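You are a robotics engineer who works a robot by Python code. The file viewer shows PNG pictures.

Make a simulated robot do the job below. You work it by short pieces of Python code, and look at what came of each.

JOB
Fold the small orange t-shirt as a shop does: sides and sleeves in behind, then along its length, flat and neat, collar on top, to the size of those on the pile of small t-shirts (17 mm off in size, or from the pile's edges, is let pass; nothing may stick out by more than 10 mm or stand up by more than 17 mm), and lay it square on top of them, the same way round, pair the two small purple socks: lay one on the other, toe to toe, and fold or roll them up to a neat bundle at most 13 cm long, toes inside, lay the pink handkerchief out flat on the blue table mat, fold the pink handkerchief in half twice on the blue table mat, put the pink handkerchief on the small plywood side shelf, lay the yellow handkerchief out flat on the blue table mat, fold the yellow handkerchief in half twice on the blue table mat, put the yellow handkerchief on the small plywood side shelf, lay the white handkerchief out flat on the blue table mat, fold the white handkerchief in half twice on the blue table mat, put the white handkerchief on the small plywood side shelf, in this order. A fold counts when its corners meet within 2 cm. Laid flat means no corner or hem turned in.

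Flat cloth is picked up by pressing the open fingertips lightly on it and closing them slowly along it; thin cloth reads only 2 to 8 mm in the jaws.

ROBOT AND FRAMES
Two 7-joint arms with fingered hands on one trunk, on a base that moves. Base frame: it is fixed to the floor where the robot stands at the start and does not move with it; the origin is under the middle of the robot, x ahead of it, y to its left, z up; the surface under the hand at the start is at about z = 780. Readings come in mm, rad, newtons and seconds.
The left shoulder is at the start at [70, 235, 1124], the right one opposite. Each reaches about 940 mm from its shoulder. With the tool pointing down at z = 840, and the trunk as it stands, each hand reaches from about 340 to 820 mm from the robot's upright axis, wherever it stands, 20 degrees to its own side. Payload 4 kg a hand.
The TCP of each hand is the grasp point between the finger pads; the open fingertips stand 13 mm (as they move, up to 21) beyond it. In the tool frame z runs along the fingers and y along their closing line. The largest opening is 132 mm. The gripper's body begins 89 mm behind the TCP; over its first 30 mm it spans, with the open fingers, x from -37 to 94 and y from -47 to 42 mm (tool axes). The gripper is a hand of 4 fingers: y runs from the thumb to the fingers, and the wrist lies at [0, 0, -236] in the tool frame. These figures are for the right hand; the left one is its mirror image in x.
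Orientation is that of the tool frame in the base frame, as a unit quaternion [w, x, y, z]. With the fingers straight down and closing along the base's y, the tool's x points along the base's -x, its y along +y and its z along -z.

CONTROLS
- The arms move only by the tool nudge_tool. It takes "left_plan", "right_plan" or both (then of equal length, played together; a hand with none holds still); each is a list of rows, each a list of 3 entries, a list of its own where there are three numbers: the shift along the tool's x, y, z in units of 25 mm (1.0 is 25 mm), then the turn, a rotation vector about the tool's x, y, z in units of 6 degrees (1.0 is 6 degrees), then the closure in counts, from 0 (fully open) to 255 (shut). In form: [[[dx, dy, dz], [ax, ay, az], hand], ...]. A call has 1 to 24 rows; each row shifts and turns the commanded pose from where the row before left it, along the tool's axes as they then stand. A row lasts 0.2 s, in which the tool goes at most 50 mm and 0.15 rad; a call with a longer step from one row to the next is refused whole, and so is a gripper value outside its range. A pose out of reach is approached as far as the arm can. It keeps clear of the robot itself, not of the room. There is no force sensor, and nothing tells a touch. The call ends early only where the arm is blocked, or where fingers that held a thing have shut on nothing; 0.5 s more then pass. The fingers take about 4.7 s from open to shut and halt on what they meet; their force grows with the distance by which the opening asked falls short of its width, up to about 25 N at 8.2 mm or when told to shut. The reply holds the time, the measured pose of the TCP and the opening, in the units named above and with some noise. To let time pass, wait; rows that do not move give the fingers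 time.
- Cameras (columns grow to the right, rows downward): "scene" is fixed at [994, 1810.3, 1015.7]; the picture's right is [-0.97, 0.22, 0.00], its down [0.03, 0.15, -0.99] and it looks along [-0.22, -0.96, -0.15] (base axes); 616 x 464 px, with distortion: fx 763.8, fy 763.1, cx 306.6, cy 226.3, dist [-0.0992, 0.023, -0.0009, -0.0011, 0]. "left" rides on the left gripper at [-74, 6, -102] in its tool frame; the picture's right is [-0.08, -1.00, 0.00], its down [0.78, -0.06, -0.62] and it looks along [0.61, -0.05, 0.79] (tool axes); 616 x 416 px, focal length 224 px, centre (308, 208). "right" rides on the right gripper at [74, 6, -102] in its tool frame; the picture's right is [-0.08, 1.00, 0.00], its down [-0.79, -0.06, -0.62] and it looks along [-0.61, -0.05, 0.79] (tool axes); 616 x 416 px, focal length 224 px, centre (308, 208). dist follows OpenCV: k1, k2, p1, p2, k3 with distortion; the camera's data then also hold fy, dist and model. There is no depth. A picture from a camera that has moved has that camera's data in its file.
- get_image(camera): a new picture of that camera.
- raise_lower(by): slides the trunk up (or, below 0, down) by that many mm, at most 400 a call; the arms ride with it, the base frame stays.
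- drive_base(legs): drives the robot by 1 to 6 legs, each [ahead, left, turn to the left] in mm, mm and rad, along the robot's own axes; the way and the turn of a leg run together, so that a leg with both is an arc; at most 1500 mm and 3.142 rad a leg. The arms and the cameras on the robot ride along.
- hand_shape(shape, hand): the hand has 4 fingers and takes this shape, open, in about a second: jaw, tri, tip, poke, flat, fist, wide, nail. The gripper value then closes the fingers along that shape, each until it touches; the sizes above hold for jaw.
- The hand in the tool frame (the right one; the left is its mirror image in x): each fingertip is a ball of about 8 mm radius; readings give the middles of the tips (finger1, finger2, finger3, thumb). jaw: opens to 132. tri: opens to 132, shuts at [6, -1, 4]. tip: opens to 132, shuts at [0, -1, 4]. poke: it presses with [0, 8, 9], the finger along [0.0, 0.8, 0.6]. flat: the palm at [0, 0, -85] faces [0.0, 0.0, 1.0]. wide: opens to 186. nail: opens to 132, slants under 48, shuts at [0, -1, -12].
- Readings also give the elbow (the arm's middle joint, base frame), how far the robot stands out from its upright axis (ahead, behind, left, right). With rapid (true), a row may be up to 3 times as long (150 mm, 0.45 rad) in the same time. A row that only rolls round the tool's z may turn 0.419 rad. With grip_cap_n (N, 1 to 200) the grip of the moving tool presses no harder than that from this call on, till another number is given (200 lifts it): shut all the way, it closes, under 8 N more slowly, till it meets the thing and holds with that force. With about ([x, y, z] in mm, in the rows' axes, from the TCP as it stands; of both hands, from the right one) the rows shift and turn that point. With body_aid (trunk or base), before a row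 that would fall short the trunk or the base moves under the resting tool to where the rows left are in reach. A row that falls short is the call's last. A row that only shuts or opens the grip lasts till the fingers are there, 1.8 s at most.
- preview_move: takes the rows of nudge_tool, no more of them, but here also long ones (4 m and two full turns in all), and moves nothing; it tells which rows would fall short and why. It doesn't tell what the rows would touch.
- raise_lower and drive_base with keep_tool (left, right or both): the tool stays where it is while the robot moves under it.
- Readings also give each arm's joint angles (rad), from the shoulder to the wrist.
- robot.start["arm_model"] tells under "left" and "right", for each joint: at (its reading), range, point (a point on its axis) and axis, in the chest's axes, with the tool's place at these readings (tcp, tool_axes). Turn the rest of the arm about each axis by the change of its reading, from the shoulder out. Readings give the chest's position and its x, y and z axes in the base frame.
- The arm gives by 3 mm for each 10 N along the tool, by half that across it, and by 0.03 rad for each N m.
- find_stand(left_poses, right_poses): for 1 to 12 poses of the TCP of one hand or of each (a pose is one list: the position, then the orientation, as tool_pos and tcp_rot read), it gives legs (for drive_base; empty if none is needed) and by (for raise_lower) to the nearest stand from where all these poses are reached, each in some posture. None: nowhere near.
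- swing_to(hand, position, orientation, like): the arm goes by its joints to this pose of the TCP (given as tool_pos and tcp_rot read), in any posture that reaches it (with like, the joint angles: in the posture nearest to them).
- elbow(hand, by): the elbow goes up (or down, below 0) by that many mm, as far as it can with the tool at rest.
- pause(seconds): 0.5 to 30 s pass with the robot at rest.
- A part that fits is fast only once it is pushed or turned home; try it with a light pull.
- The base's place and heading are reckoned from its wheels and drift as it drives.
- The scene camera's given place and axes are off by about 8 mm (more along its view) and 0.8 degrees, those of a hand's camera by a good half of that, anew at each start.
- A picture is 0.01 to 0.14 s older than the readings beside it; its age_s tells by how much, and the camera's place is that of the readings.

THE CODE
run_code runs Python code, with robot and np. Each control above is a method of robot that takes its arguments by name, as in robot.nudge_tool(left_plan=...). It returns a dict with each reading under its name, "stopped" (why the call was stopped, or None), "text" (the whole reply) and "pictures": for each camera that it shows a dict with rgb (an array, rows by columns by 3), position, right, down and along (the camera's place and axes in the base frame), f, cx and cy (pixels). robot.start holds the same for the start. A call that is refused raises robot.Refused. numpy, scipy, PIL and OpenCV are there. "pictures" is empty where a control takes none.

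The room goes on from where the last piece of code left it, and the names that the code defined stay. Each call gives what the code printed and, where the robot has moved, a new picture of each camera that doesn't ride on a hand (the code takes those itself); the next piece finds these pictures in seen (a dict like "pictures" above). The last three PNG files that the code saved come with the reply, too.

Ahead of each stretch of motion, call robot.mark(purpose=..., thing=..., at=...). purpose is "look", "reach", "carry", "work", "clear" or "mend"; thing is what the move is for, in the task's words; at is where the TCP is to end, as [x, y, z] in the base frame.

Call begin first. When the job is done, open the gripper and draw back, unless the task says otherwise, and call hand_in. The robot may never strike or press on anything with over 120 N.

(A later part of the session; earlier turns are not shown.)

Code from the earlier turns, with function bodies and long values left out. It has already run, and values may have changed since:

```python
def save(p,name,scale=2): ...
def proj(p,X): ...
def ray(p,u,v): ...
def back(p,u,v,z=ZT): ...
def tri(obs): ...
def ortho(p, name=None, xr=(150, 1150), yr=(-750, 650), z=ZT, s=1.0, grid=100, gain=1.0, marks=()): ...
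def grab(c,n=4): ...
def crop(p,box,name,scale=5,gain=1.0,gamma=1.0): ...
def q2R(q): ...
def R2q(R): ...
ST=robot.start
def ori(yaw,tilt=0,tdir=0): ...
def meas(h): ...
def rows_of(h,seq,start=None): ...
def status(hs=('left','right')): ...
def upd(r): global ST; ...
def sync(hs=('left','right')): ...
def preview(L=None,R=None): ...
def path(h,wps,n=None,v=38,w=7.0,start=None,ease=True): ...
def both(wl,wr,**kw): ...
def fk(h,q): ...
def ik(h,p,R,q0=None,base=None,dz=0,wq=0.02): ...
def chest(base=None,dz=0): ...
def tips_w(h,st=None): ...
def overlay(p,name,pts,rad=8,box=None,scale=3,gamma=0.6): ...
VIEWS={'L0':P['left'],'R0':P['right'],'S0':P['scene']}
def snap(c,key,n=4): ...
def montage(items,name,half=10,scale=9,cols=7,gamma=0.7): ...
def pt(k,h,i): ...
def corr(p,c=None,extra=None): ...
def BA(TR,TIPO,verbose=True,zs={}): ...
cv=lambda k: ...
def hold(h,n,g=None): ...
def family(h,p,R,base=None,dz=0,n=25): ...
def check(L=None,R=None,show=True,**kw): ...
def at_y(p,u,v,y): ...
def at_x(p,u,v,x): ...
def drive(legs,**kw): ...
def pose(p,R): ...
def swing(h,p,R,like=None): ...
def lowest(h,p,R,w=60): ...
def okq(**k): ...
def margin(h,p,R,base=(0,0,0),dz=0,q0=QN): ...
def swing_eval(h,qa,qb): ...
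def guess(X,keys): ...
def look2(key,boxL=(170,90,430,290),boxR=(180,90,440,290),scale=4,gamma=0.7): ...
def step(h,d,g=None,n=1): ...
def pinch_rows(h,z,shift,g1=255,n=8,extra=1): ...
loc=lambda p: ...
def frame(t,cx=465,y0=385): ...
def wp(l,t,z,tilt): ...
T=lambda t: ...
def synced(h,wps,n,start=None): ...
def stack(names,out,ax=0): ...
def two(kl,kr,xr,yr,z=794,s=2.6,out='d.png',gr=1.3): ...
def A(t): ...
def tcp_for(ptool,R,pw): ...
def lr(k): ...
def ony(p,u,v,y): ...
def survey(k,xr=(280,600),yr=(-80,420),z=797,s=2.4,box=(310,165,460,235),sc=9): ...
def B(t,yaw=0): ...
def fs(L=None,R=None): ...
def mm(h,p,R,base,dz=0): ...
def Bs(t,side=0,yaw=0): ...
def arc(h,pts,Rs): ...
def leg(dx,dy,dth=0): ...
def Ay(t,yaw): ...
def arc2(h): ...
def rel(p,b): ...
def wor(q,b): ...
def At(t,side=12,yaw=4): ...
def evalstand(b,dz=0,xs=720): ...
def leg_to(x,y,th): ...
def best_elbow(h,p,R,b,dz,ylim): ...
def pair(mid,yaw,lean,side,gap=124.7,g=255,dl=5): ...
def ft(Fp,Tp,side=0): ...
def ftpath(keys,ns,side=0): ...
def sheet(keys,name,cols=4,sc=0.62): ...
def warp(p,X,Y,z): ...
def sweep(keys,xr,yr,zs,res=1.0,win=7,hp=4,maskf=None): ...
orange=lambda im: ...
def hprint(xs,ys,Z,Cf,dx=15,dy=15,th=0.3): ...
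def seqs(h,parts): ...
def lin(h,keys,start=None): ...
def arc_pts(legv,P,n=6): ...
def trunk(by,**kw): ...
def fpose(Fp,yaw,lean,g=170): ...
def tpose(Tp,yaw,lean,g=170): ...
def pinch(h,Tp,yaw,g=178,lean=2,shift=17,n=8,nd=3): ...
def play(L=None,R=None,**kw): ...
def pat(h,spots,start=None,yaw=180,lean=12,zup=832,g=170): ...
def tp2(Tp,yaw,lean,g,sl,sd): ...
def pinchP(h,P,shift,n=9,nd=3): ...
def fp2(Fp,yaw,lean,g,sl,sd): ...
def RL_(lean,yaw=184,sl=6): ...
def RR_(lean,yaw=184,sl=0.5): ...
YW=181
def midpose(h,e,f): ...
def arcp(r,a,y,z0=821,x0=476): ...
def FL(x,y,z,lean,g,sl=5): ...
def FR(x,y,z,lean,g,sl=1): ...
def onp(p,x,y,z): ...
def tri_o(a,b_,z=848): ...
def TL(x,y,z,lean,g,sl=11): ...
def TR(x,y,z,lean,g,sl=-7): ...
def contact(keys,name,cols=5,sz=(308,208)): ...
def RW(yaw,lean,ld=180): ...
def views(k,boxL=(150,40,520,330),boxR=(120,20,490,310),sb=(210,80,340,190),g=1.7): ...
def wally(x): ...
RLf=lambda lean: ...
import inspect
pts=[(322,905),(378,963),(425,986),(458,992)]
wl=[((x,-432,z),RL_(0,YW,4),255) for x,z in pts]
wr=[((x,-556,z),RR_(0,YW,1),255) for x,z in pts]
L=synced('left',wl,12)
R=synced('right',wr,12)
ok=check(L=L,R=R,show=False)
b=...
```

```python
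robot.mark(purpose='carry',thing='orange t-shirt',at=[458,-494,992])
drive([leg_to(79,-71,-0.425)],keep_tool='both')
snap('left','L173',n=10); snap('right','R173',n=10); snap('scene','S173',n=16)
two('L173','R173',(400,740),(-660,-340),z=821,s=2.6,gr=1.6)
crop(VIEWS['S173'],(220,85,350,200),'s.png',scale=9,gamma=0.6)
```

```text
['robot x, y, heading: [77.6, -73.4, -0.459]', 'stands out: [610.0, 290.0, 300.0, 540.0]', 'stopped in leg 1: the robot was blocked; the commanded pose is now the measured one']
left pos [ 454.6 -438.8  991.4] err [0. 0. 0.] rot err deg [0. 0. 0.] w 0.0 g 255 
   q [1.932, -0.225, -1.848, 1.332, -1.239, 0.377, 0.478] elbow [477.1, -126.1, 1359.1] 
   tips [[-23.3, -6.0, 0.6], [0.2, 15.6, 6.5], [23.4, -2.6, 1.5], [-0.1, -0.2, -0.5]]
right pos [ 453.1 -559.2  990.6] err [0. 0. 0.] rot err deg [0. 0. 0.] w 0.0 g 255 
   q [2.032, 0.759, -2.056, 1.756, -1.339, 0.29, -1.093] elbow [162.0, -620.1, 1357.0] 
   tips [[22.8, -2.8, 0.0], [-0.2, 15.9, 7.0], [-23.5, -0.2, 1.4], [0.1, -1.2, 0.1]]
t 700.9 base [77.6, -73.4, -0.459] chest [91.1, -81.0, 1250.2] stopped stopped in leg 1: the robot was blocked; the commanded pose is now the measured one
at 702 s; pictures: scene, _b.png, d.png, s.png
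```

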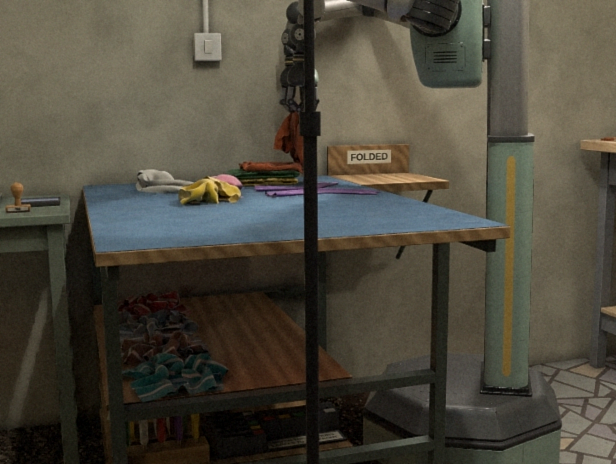

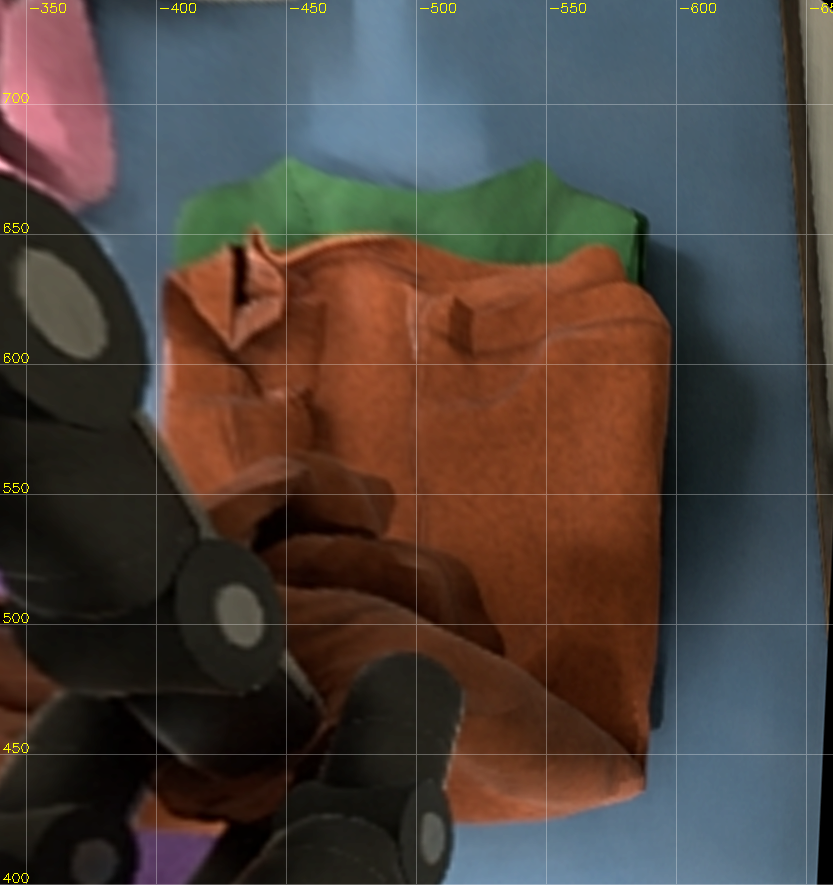

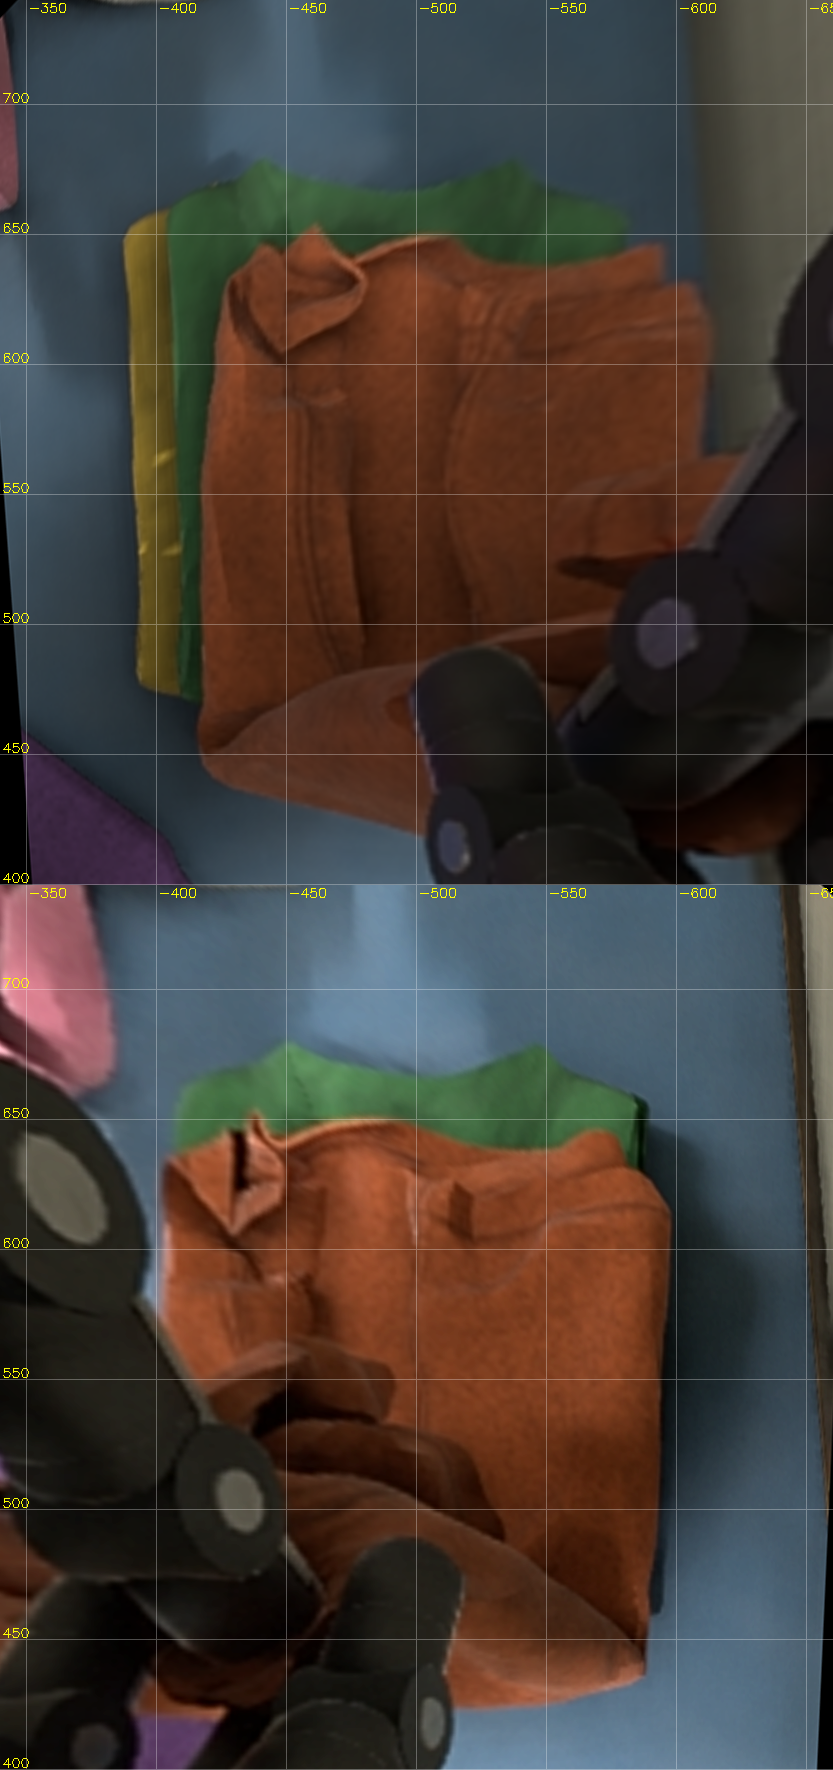

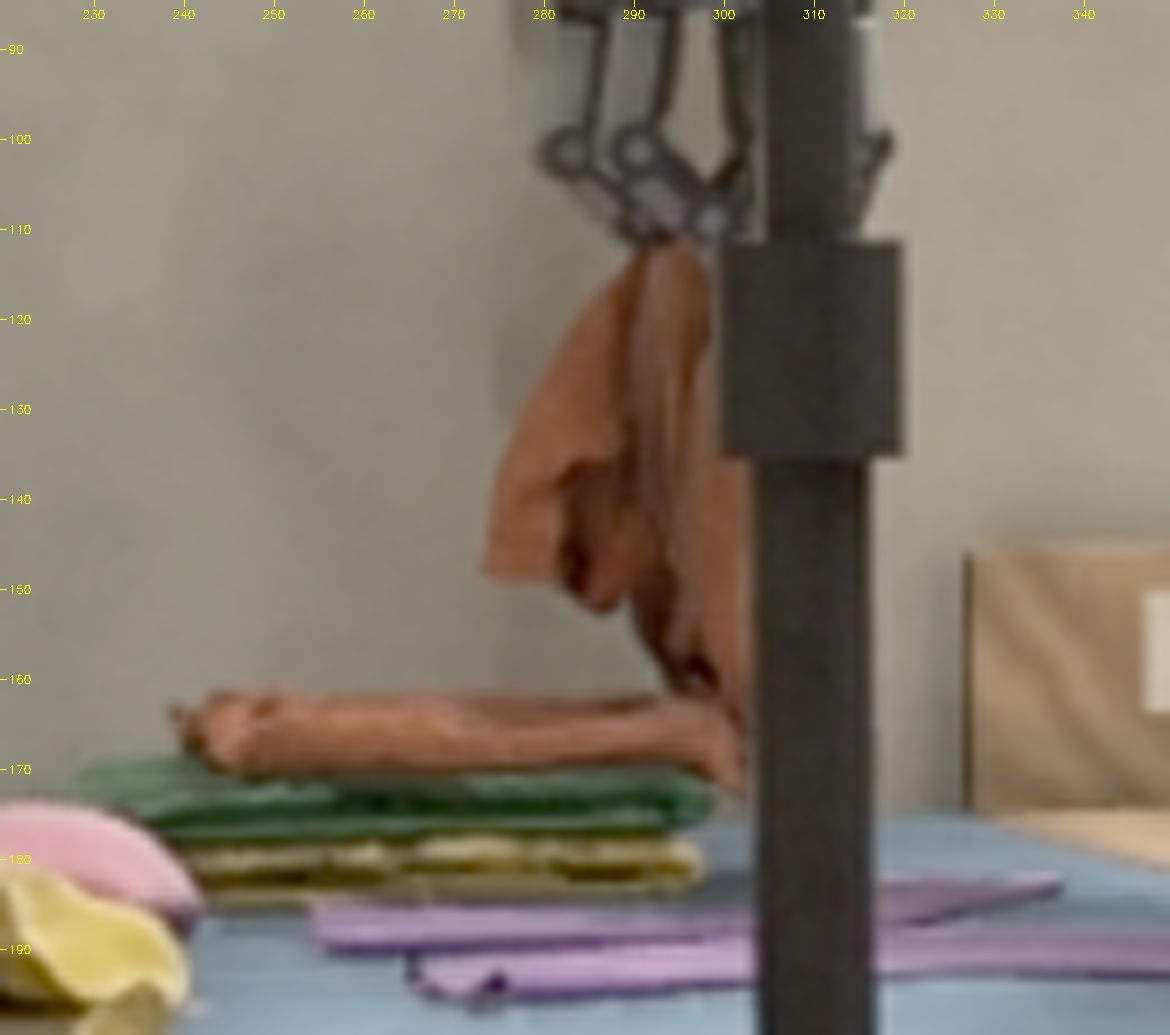

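```python
robot.mark(purpose='work',thing='orange t-shirt',at=[552,-497,972])
pts=[(472,1024,5,1),(512,1008,7,0),(552,972,9,-2)]
wl=[((x,-435,z),RL_(0,YW,a),255) for x,z,a,b_ in pts]; wr=[((x,-559,z),RR_(0,YW,b_),255) for x,z,a,b_ in pts]
L=synced('left',wl,10); R=synced('right',wr,10)
ok=check(L=L,R=R,show=False); print(ok)
if ok: play(L=L,R=R)
snap('left','L174',n=10); snap('right','R174',n=10); snap('scene','S174',n=16); two('L174','R174',(400,740),(-660,-340),z=835,s=2.6,gr=1.6)
crop(VIEWS['S174'],(220,85,350,200),'s.png',scale=9,gamma=0.6)
```

```text
True
left pos [ 552.3 -434.6  972.8] err [0.3 0.4 0.8] rot err deg [ 0.1 -0.1 -0. ] w 0.0 g 255 
   q [1.873, -0.094, -1.927, 1.241, -1.136, 0.351, 0.3] elbow [512.9, -92.9, 1339.9] 
   tips [[-23.3, -6.0, 0.6], [0.2, 15.6, 6.5], [23.5, -3.2, 2.2], [-0.1, -0.2, -0.5]]
right pos [ 552.7 -558.2  972.8] err [0.7 0.8 0.8] rot err deg [ 0.1 -0.3 -0. ] w 0.0 g 255 
   q [1.988, 0.435, -2.197, 1.379, -1.208, 0.405, -1.14] elbow [254.0, -559.1, 1364.2] 
   tips [[22.8, -2.8, 0.0], [-0.2, 15.9, 7.0], [-23.5, -0.2, 1.4], [0.1, -1.2, 0.1]]
t 704.1 base [77.6, -73.4, -0.459] chest [92.3, -80.5, 1250.0] stopped None
at 704 s; pictures: scene, _b.png, d.png, s.png
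```

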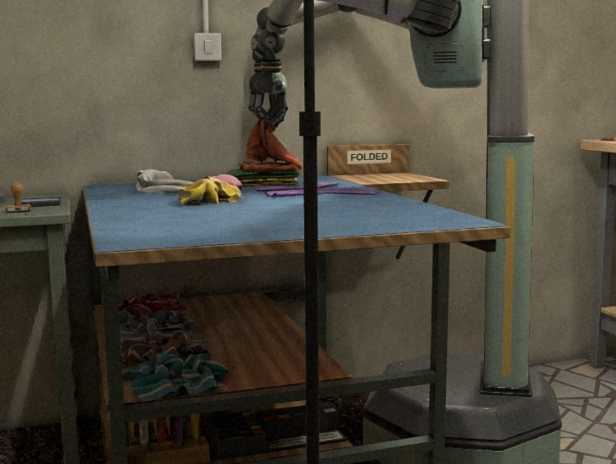

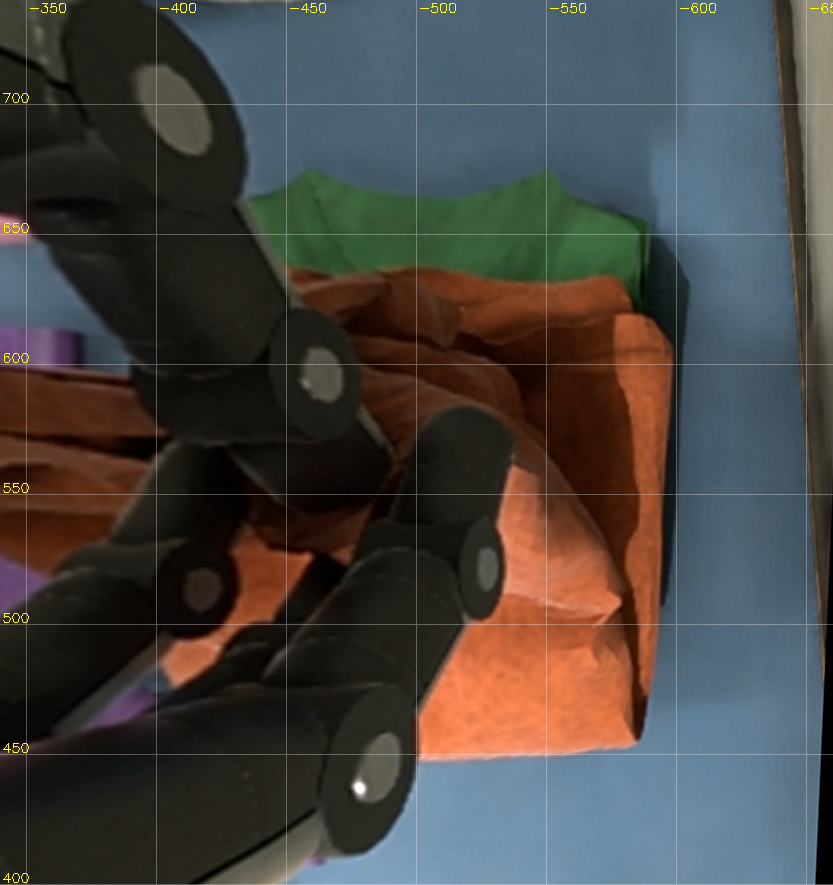

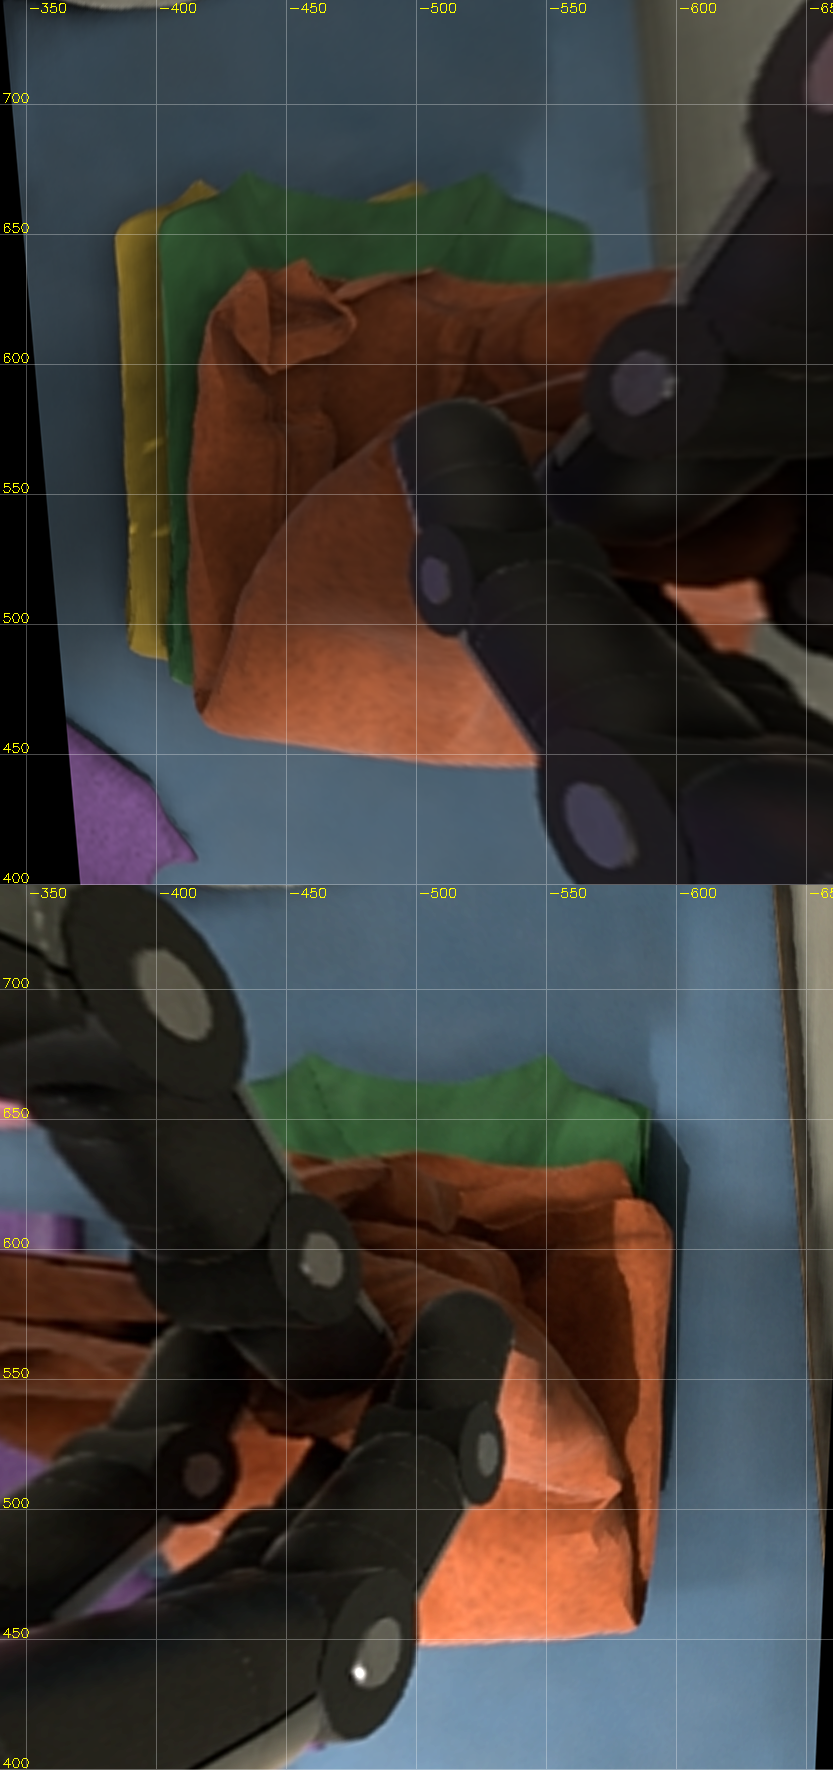

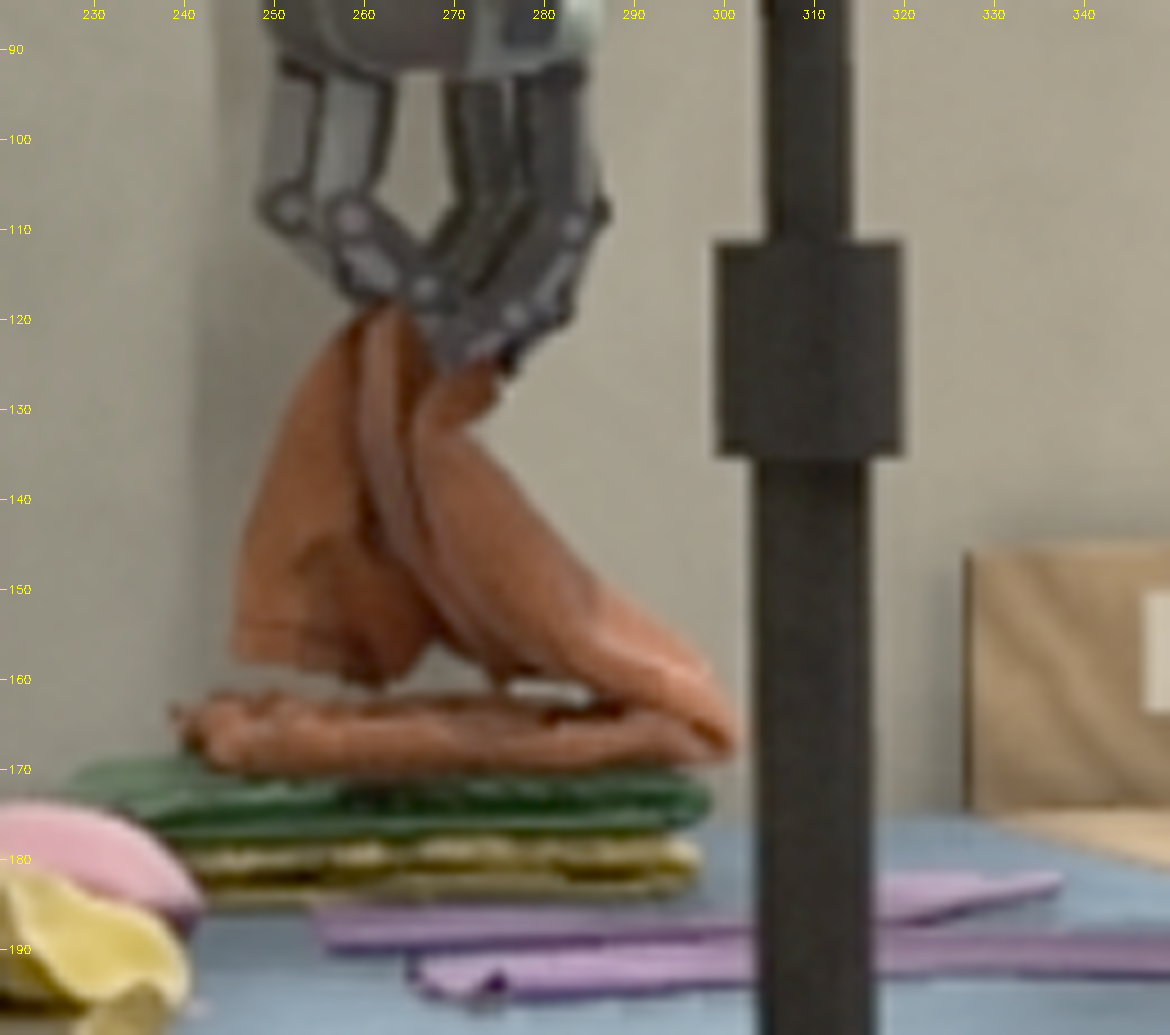

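```python
crop(VIEWS['L174'],(280,80,460,300),'l.png',scale=6,gain=2.0,gamma=0.7); crop(VIEWS['R174'],(160,70,340,290),'r.png',scale=6,gain=2.6,gamma=0.7)
```

```text
at 704 s; pictures: l.png, r.png
```

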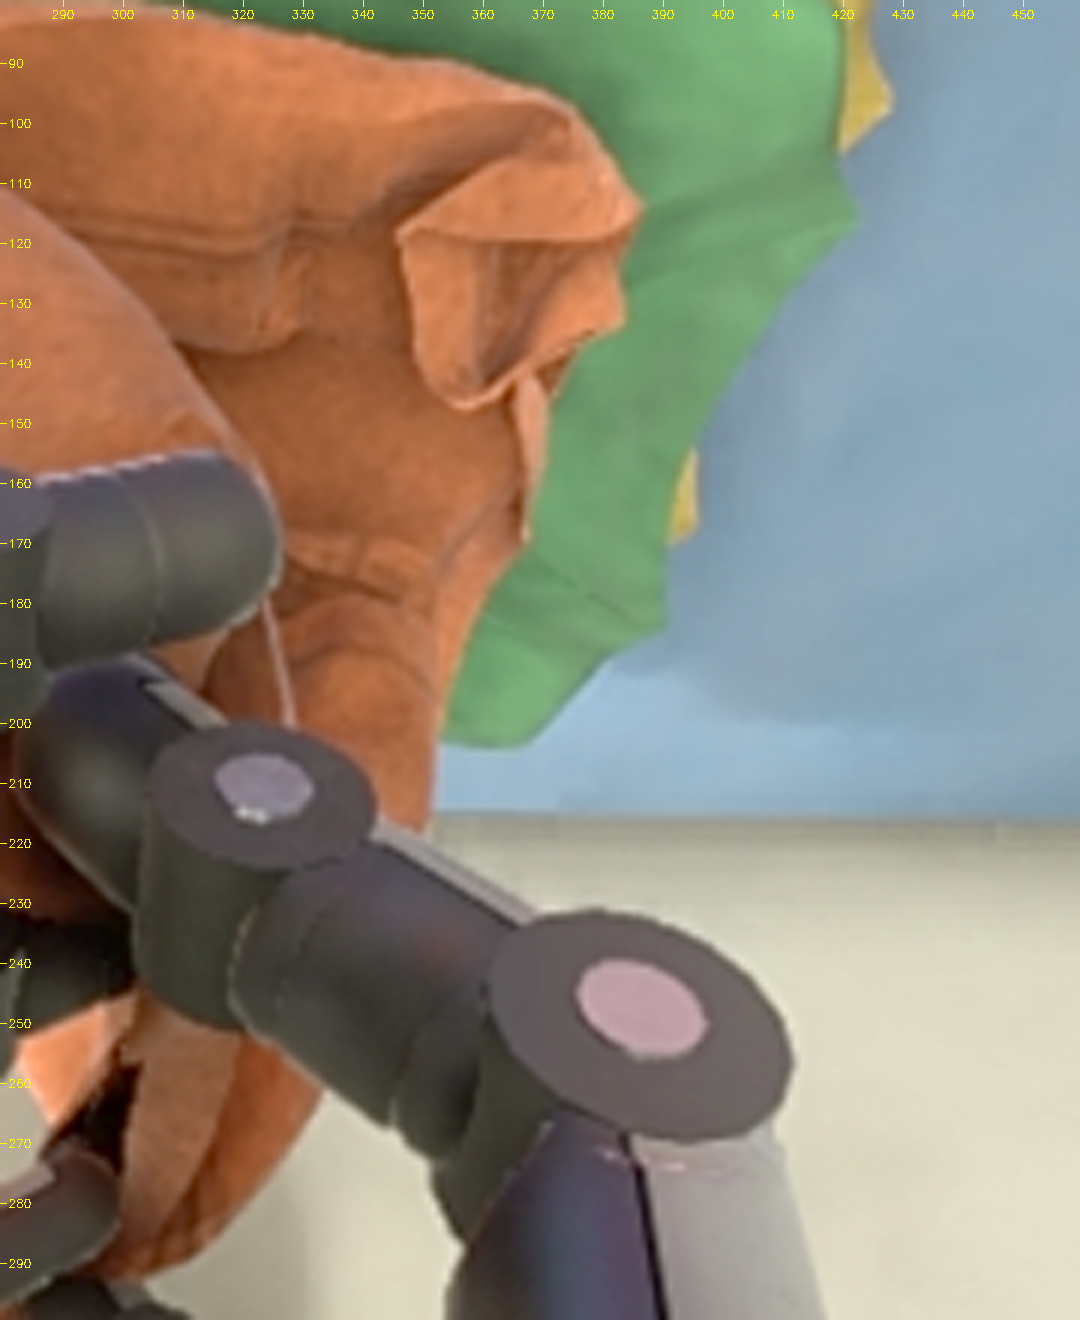

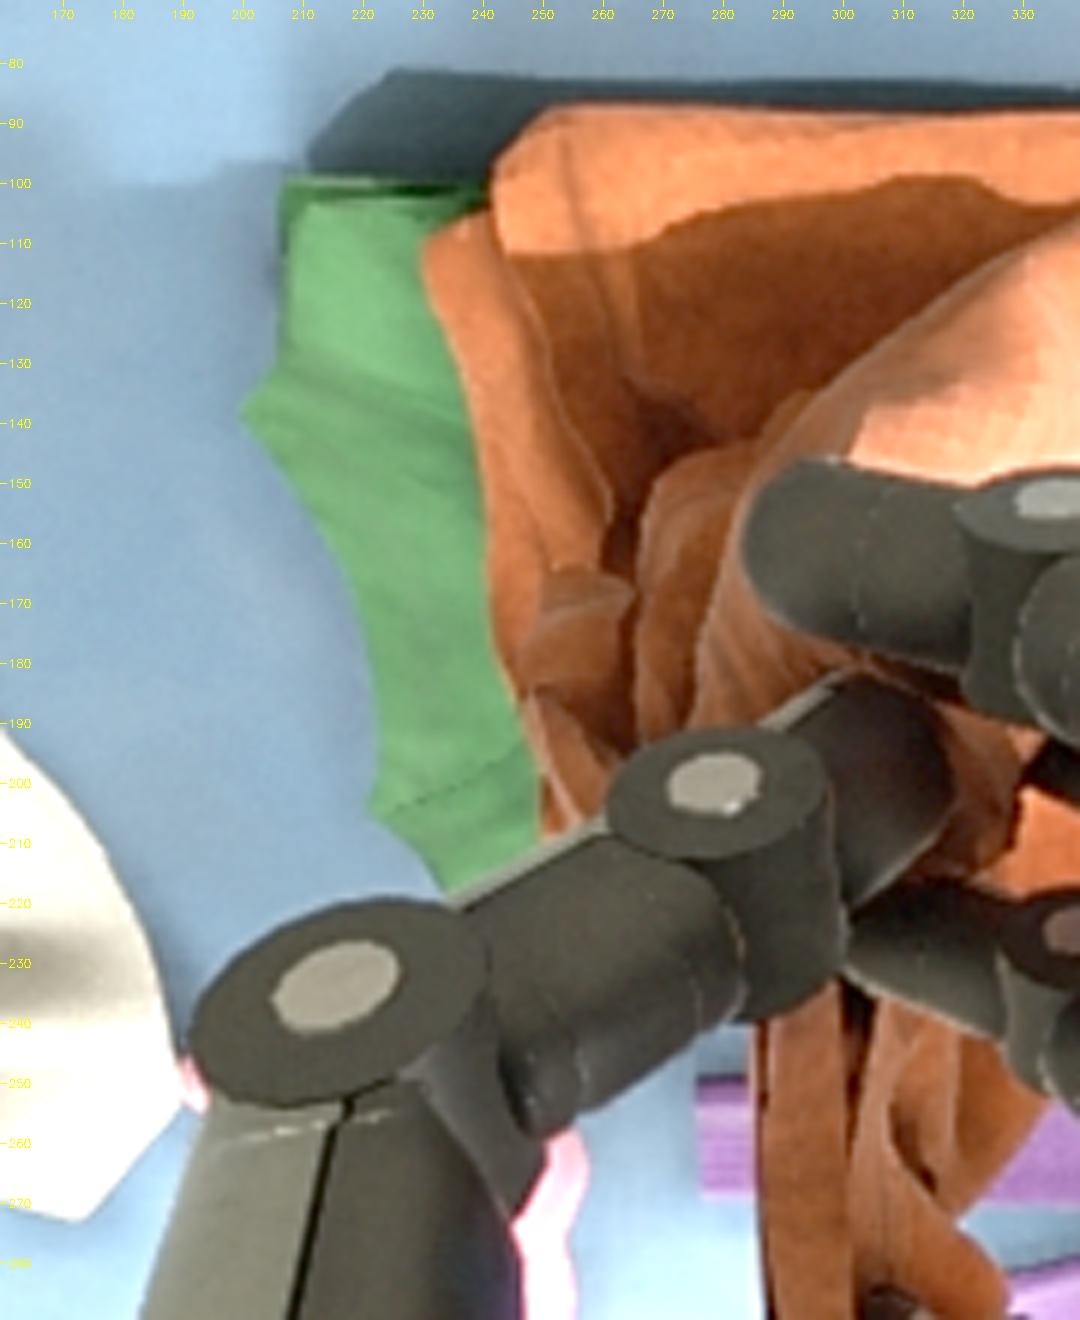

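```python
b=tuple(ST['robot x, y, heading'])
pts=[(553,970,20,9,-2),(560,942,22,9,-2),(588,912,14,10,-3),(616,888,6,10,-3)]
print([(mm('left',np.array([x,-435,z]),RL_(le,YW,sl),b),mm('right',np.array([x,-559,z]),RR_(le,YW,sr),b)) for x,z,le,sl,sr in pts+[(640,874,0,10,-3)]])
robot.mark(purpose='work',thing='orange t-shirt',at=[616,-497,888])
wl=[((x,-435,z),RL_(le,YW,a),255) for x,z,le,a,b_ in pts]; wr=[((x,-559,z),RR_(le,YW,b_),255) for x,z,le,a,b_ in pts]
L=synced('left',wl[:2],8); R=synced('right',wr[:2],8)
ok=check(L=L,R=R,show=False); print(ok)
if ok: play(L=L,R=R)
snap('left','L175',n=10); snap('right','R175',n=10); snap('scene','S175',n=16); two('L175','R175',(400,740),(-660,-340),z=840,s=2.6,gr=1.6)
crop(VIEWS['S175'],(220,85,350,200),'s.png',scale=9,gamma=0.6)
```

```text
[(0.26, -0.15), (0.24, -0.25), (0.25, -0.08), (0.25, 0.16), (0.25, 0.28)]
right hand would fall short: row 4, 5, 6, 8 (row 4: joint 3, 5 at its end (1 is at the shoulder); short by 4.0 mm and 0.087 rad; the last pose is in reach with the trunk moved by 50.0 mm; with body_aid the robot looks for a place from which the rows are in reach)
False
at 704 s; pictures: scene, _b.png, d.png, s.png
```

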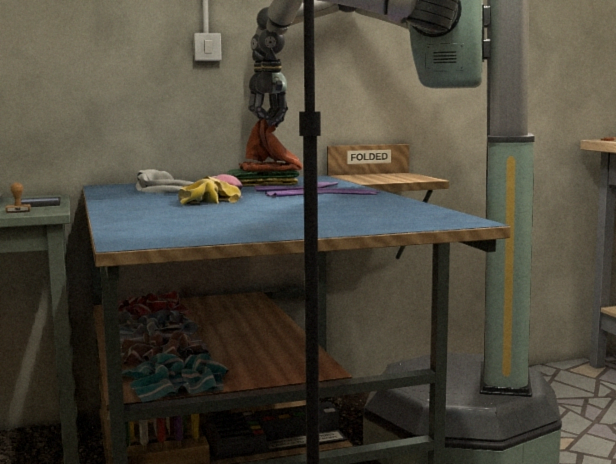

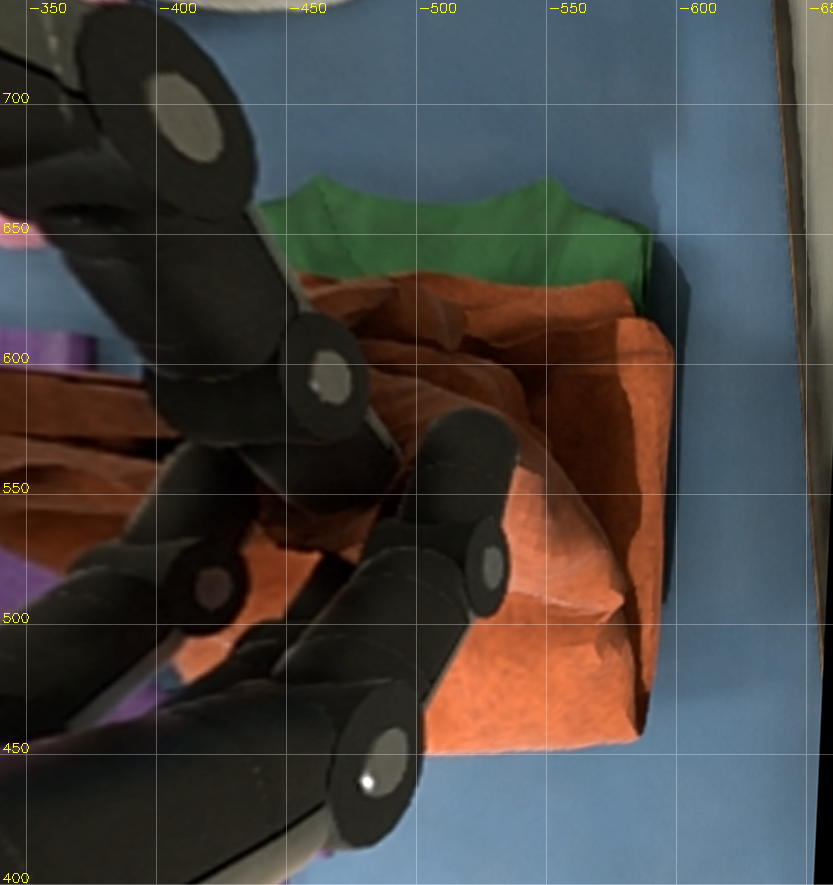

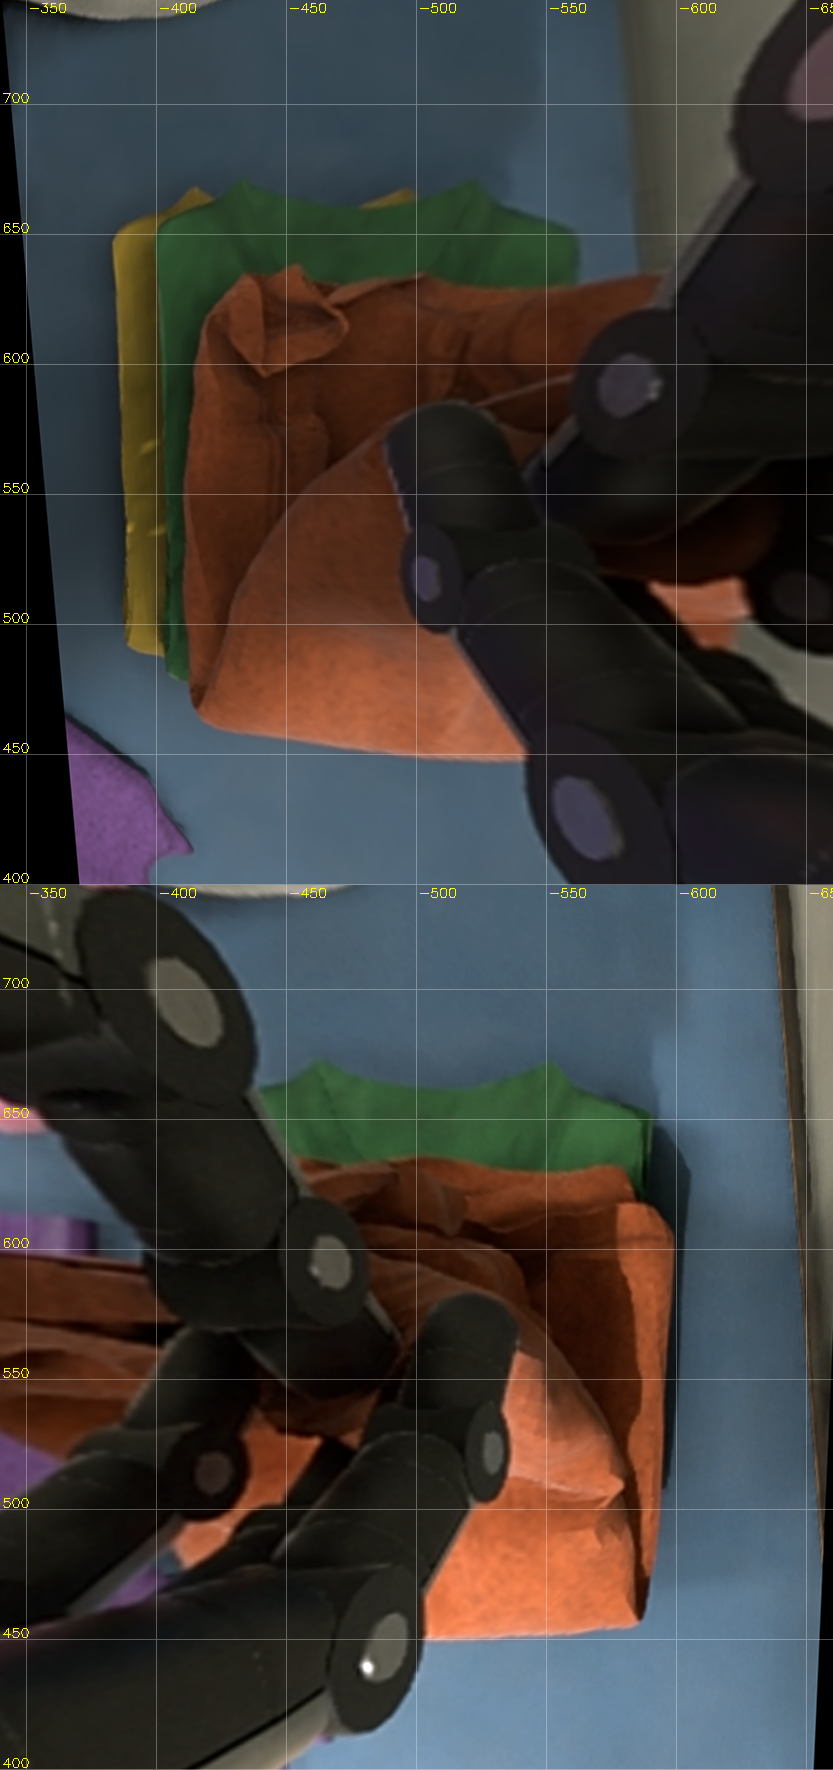

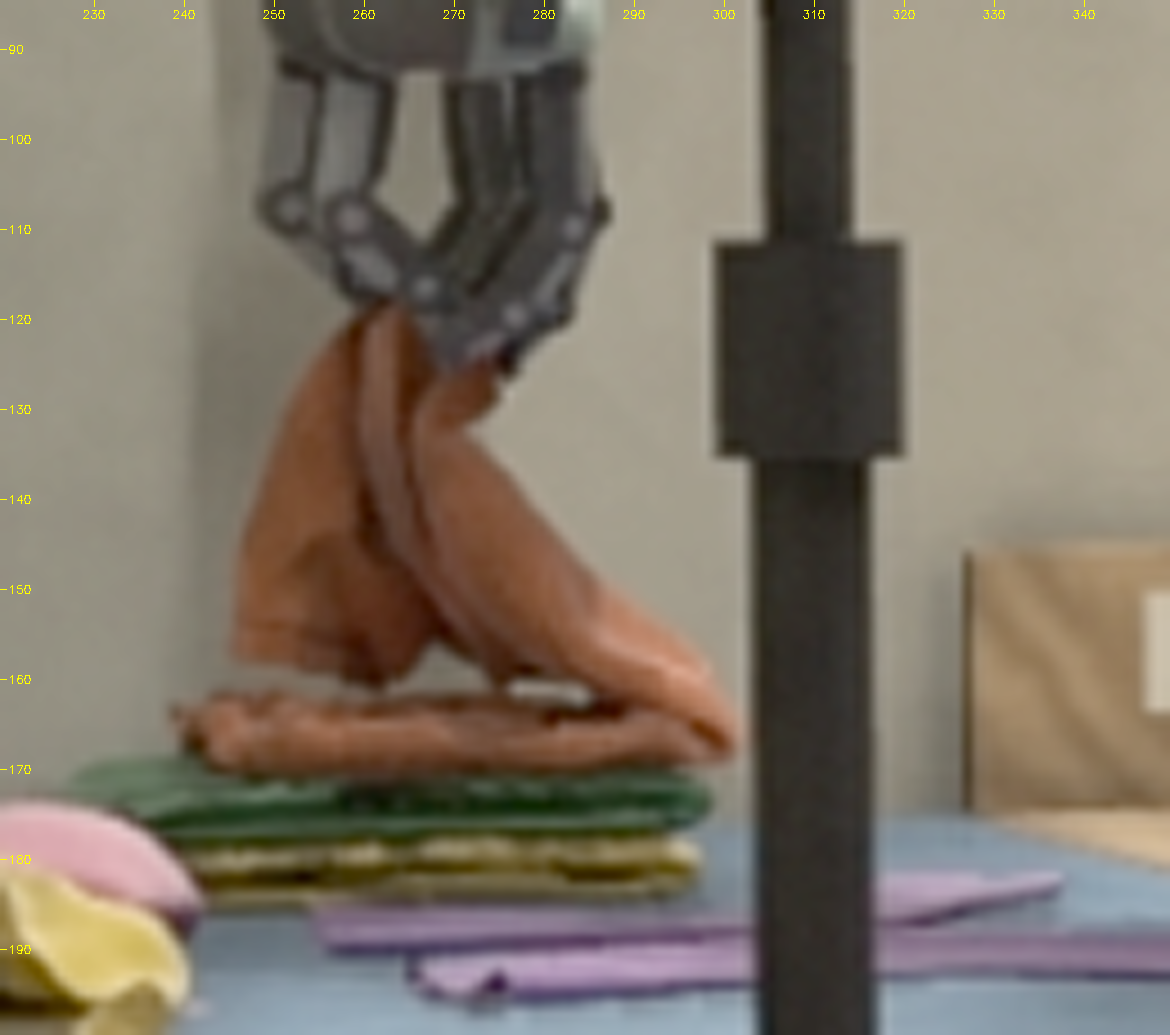

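```python
pts=[(532,964,13,8,-1),(534,944,14,8,-1),(560,932,11,9,-2),(590,918,7,10,-3)]
print([(mm('left',np.array([x,-435,z]),RL_(le,YW,sl),b),mm('right',np.array([x,-559,z]),RR_(le,YW,sr),b)) for x,z,le,sl,sr in pts])
robot.mark(purpose='work',thing='orange t-shirt',at=[590,-497,918])
wl=[((x,-435,z),RL_(le,YW,a),255) for x,z,le,a,b_ in pts]; wr=[((x,-559,z),RR_(le,YW,b_),255) for x,z,le,a,b_ in pts]
L=synced('left',wl,11); R=synced('right',wr,11)
ok=check(L=L,R=R,show=False); print(ok)
if ok:
    play(L=L,R=R)
    snap('left','L176',n=10); snap('right','R176',n=10); snap('scene','S176',n=16); two('L176','R176',(400,740),(-660,-340),z=840,s=2.6,gr=1.6)
    crop(VIEWS['S176'],(215,110,325,195),'s.png',scale=11,gamma=0.6)
```

```text
[(0.29, 0.16), (0.29, 0.15), (0.29, 0.18), (0.3, 0.21)]
True
left pos [ 590.8 -434.2  918.4] err [0.8 0.8 0.4] rot err deg [-0.2  0.1 -0.4] w 0.0 g 255 
   q [1.742, -0.101, -2.009, 1.007, -1.058, 0.48, 0.106] elbow [519.9, -99.2, 1294.1] 
   tips [[-23.3, -6.0, 0.6], [-0.6, 15.9, 8.7], [23.3, -3.0, 1.0], [0.1, 1.1, -0.7]]
right pos [ 590.8 -558.3  919.2] err [0.8 0.7 1.2] rot err deg [-0.   0.   0.2] w 0.0 g 255 
   q [1.81, 0.145, -2.325, 0.913, -1.257, 0.592, -1.306] elbow [330.0, -489.9, 1310.0] 
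   tips [[23.8, -3.4, 0.2], [0.4, 17.0, 7.4], [-23.5, -0.2, 1.4], [0.0, -1.4, -0.1]]
t 707.0 base [77.5, -73.4, -0.459] chest [93.3, -80.0, 1249.9] stopped None
at 707 s; pictures: scene, _b.png, d.png, s.png
```

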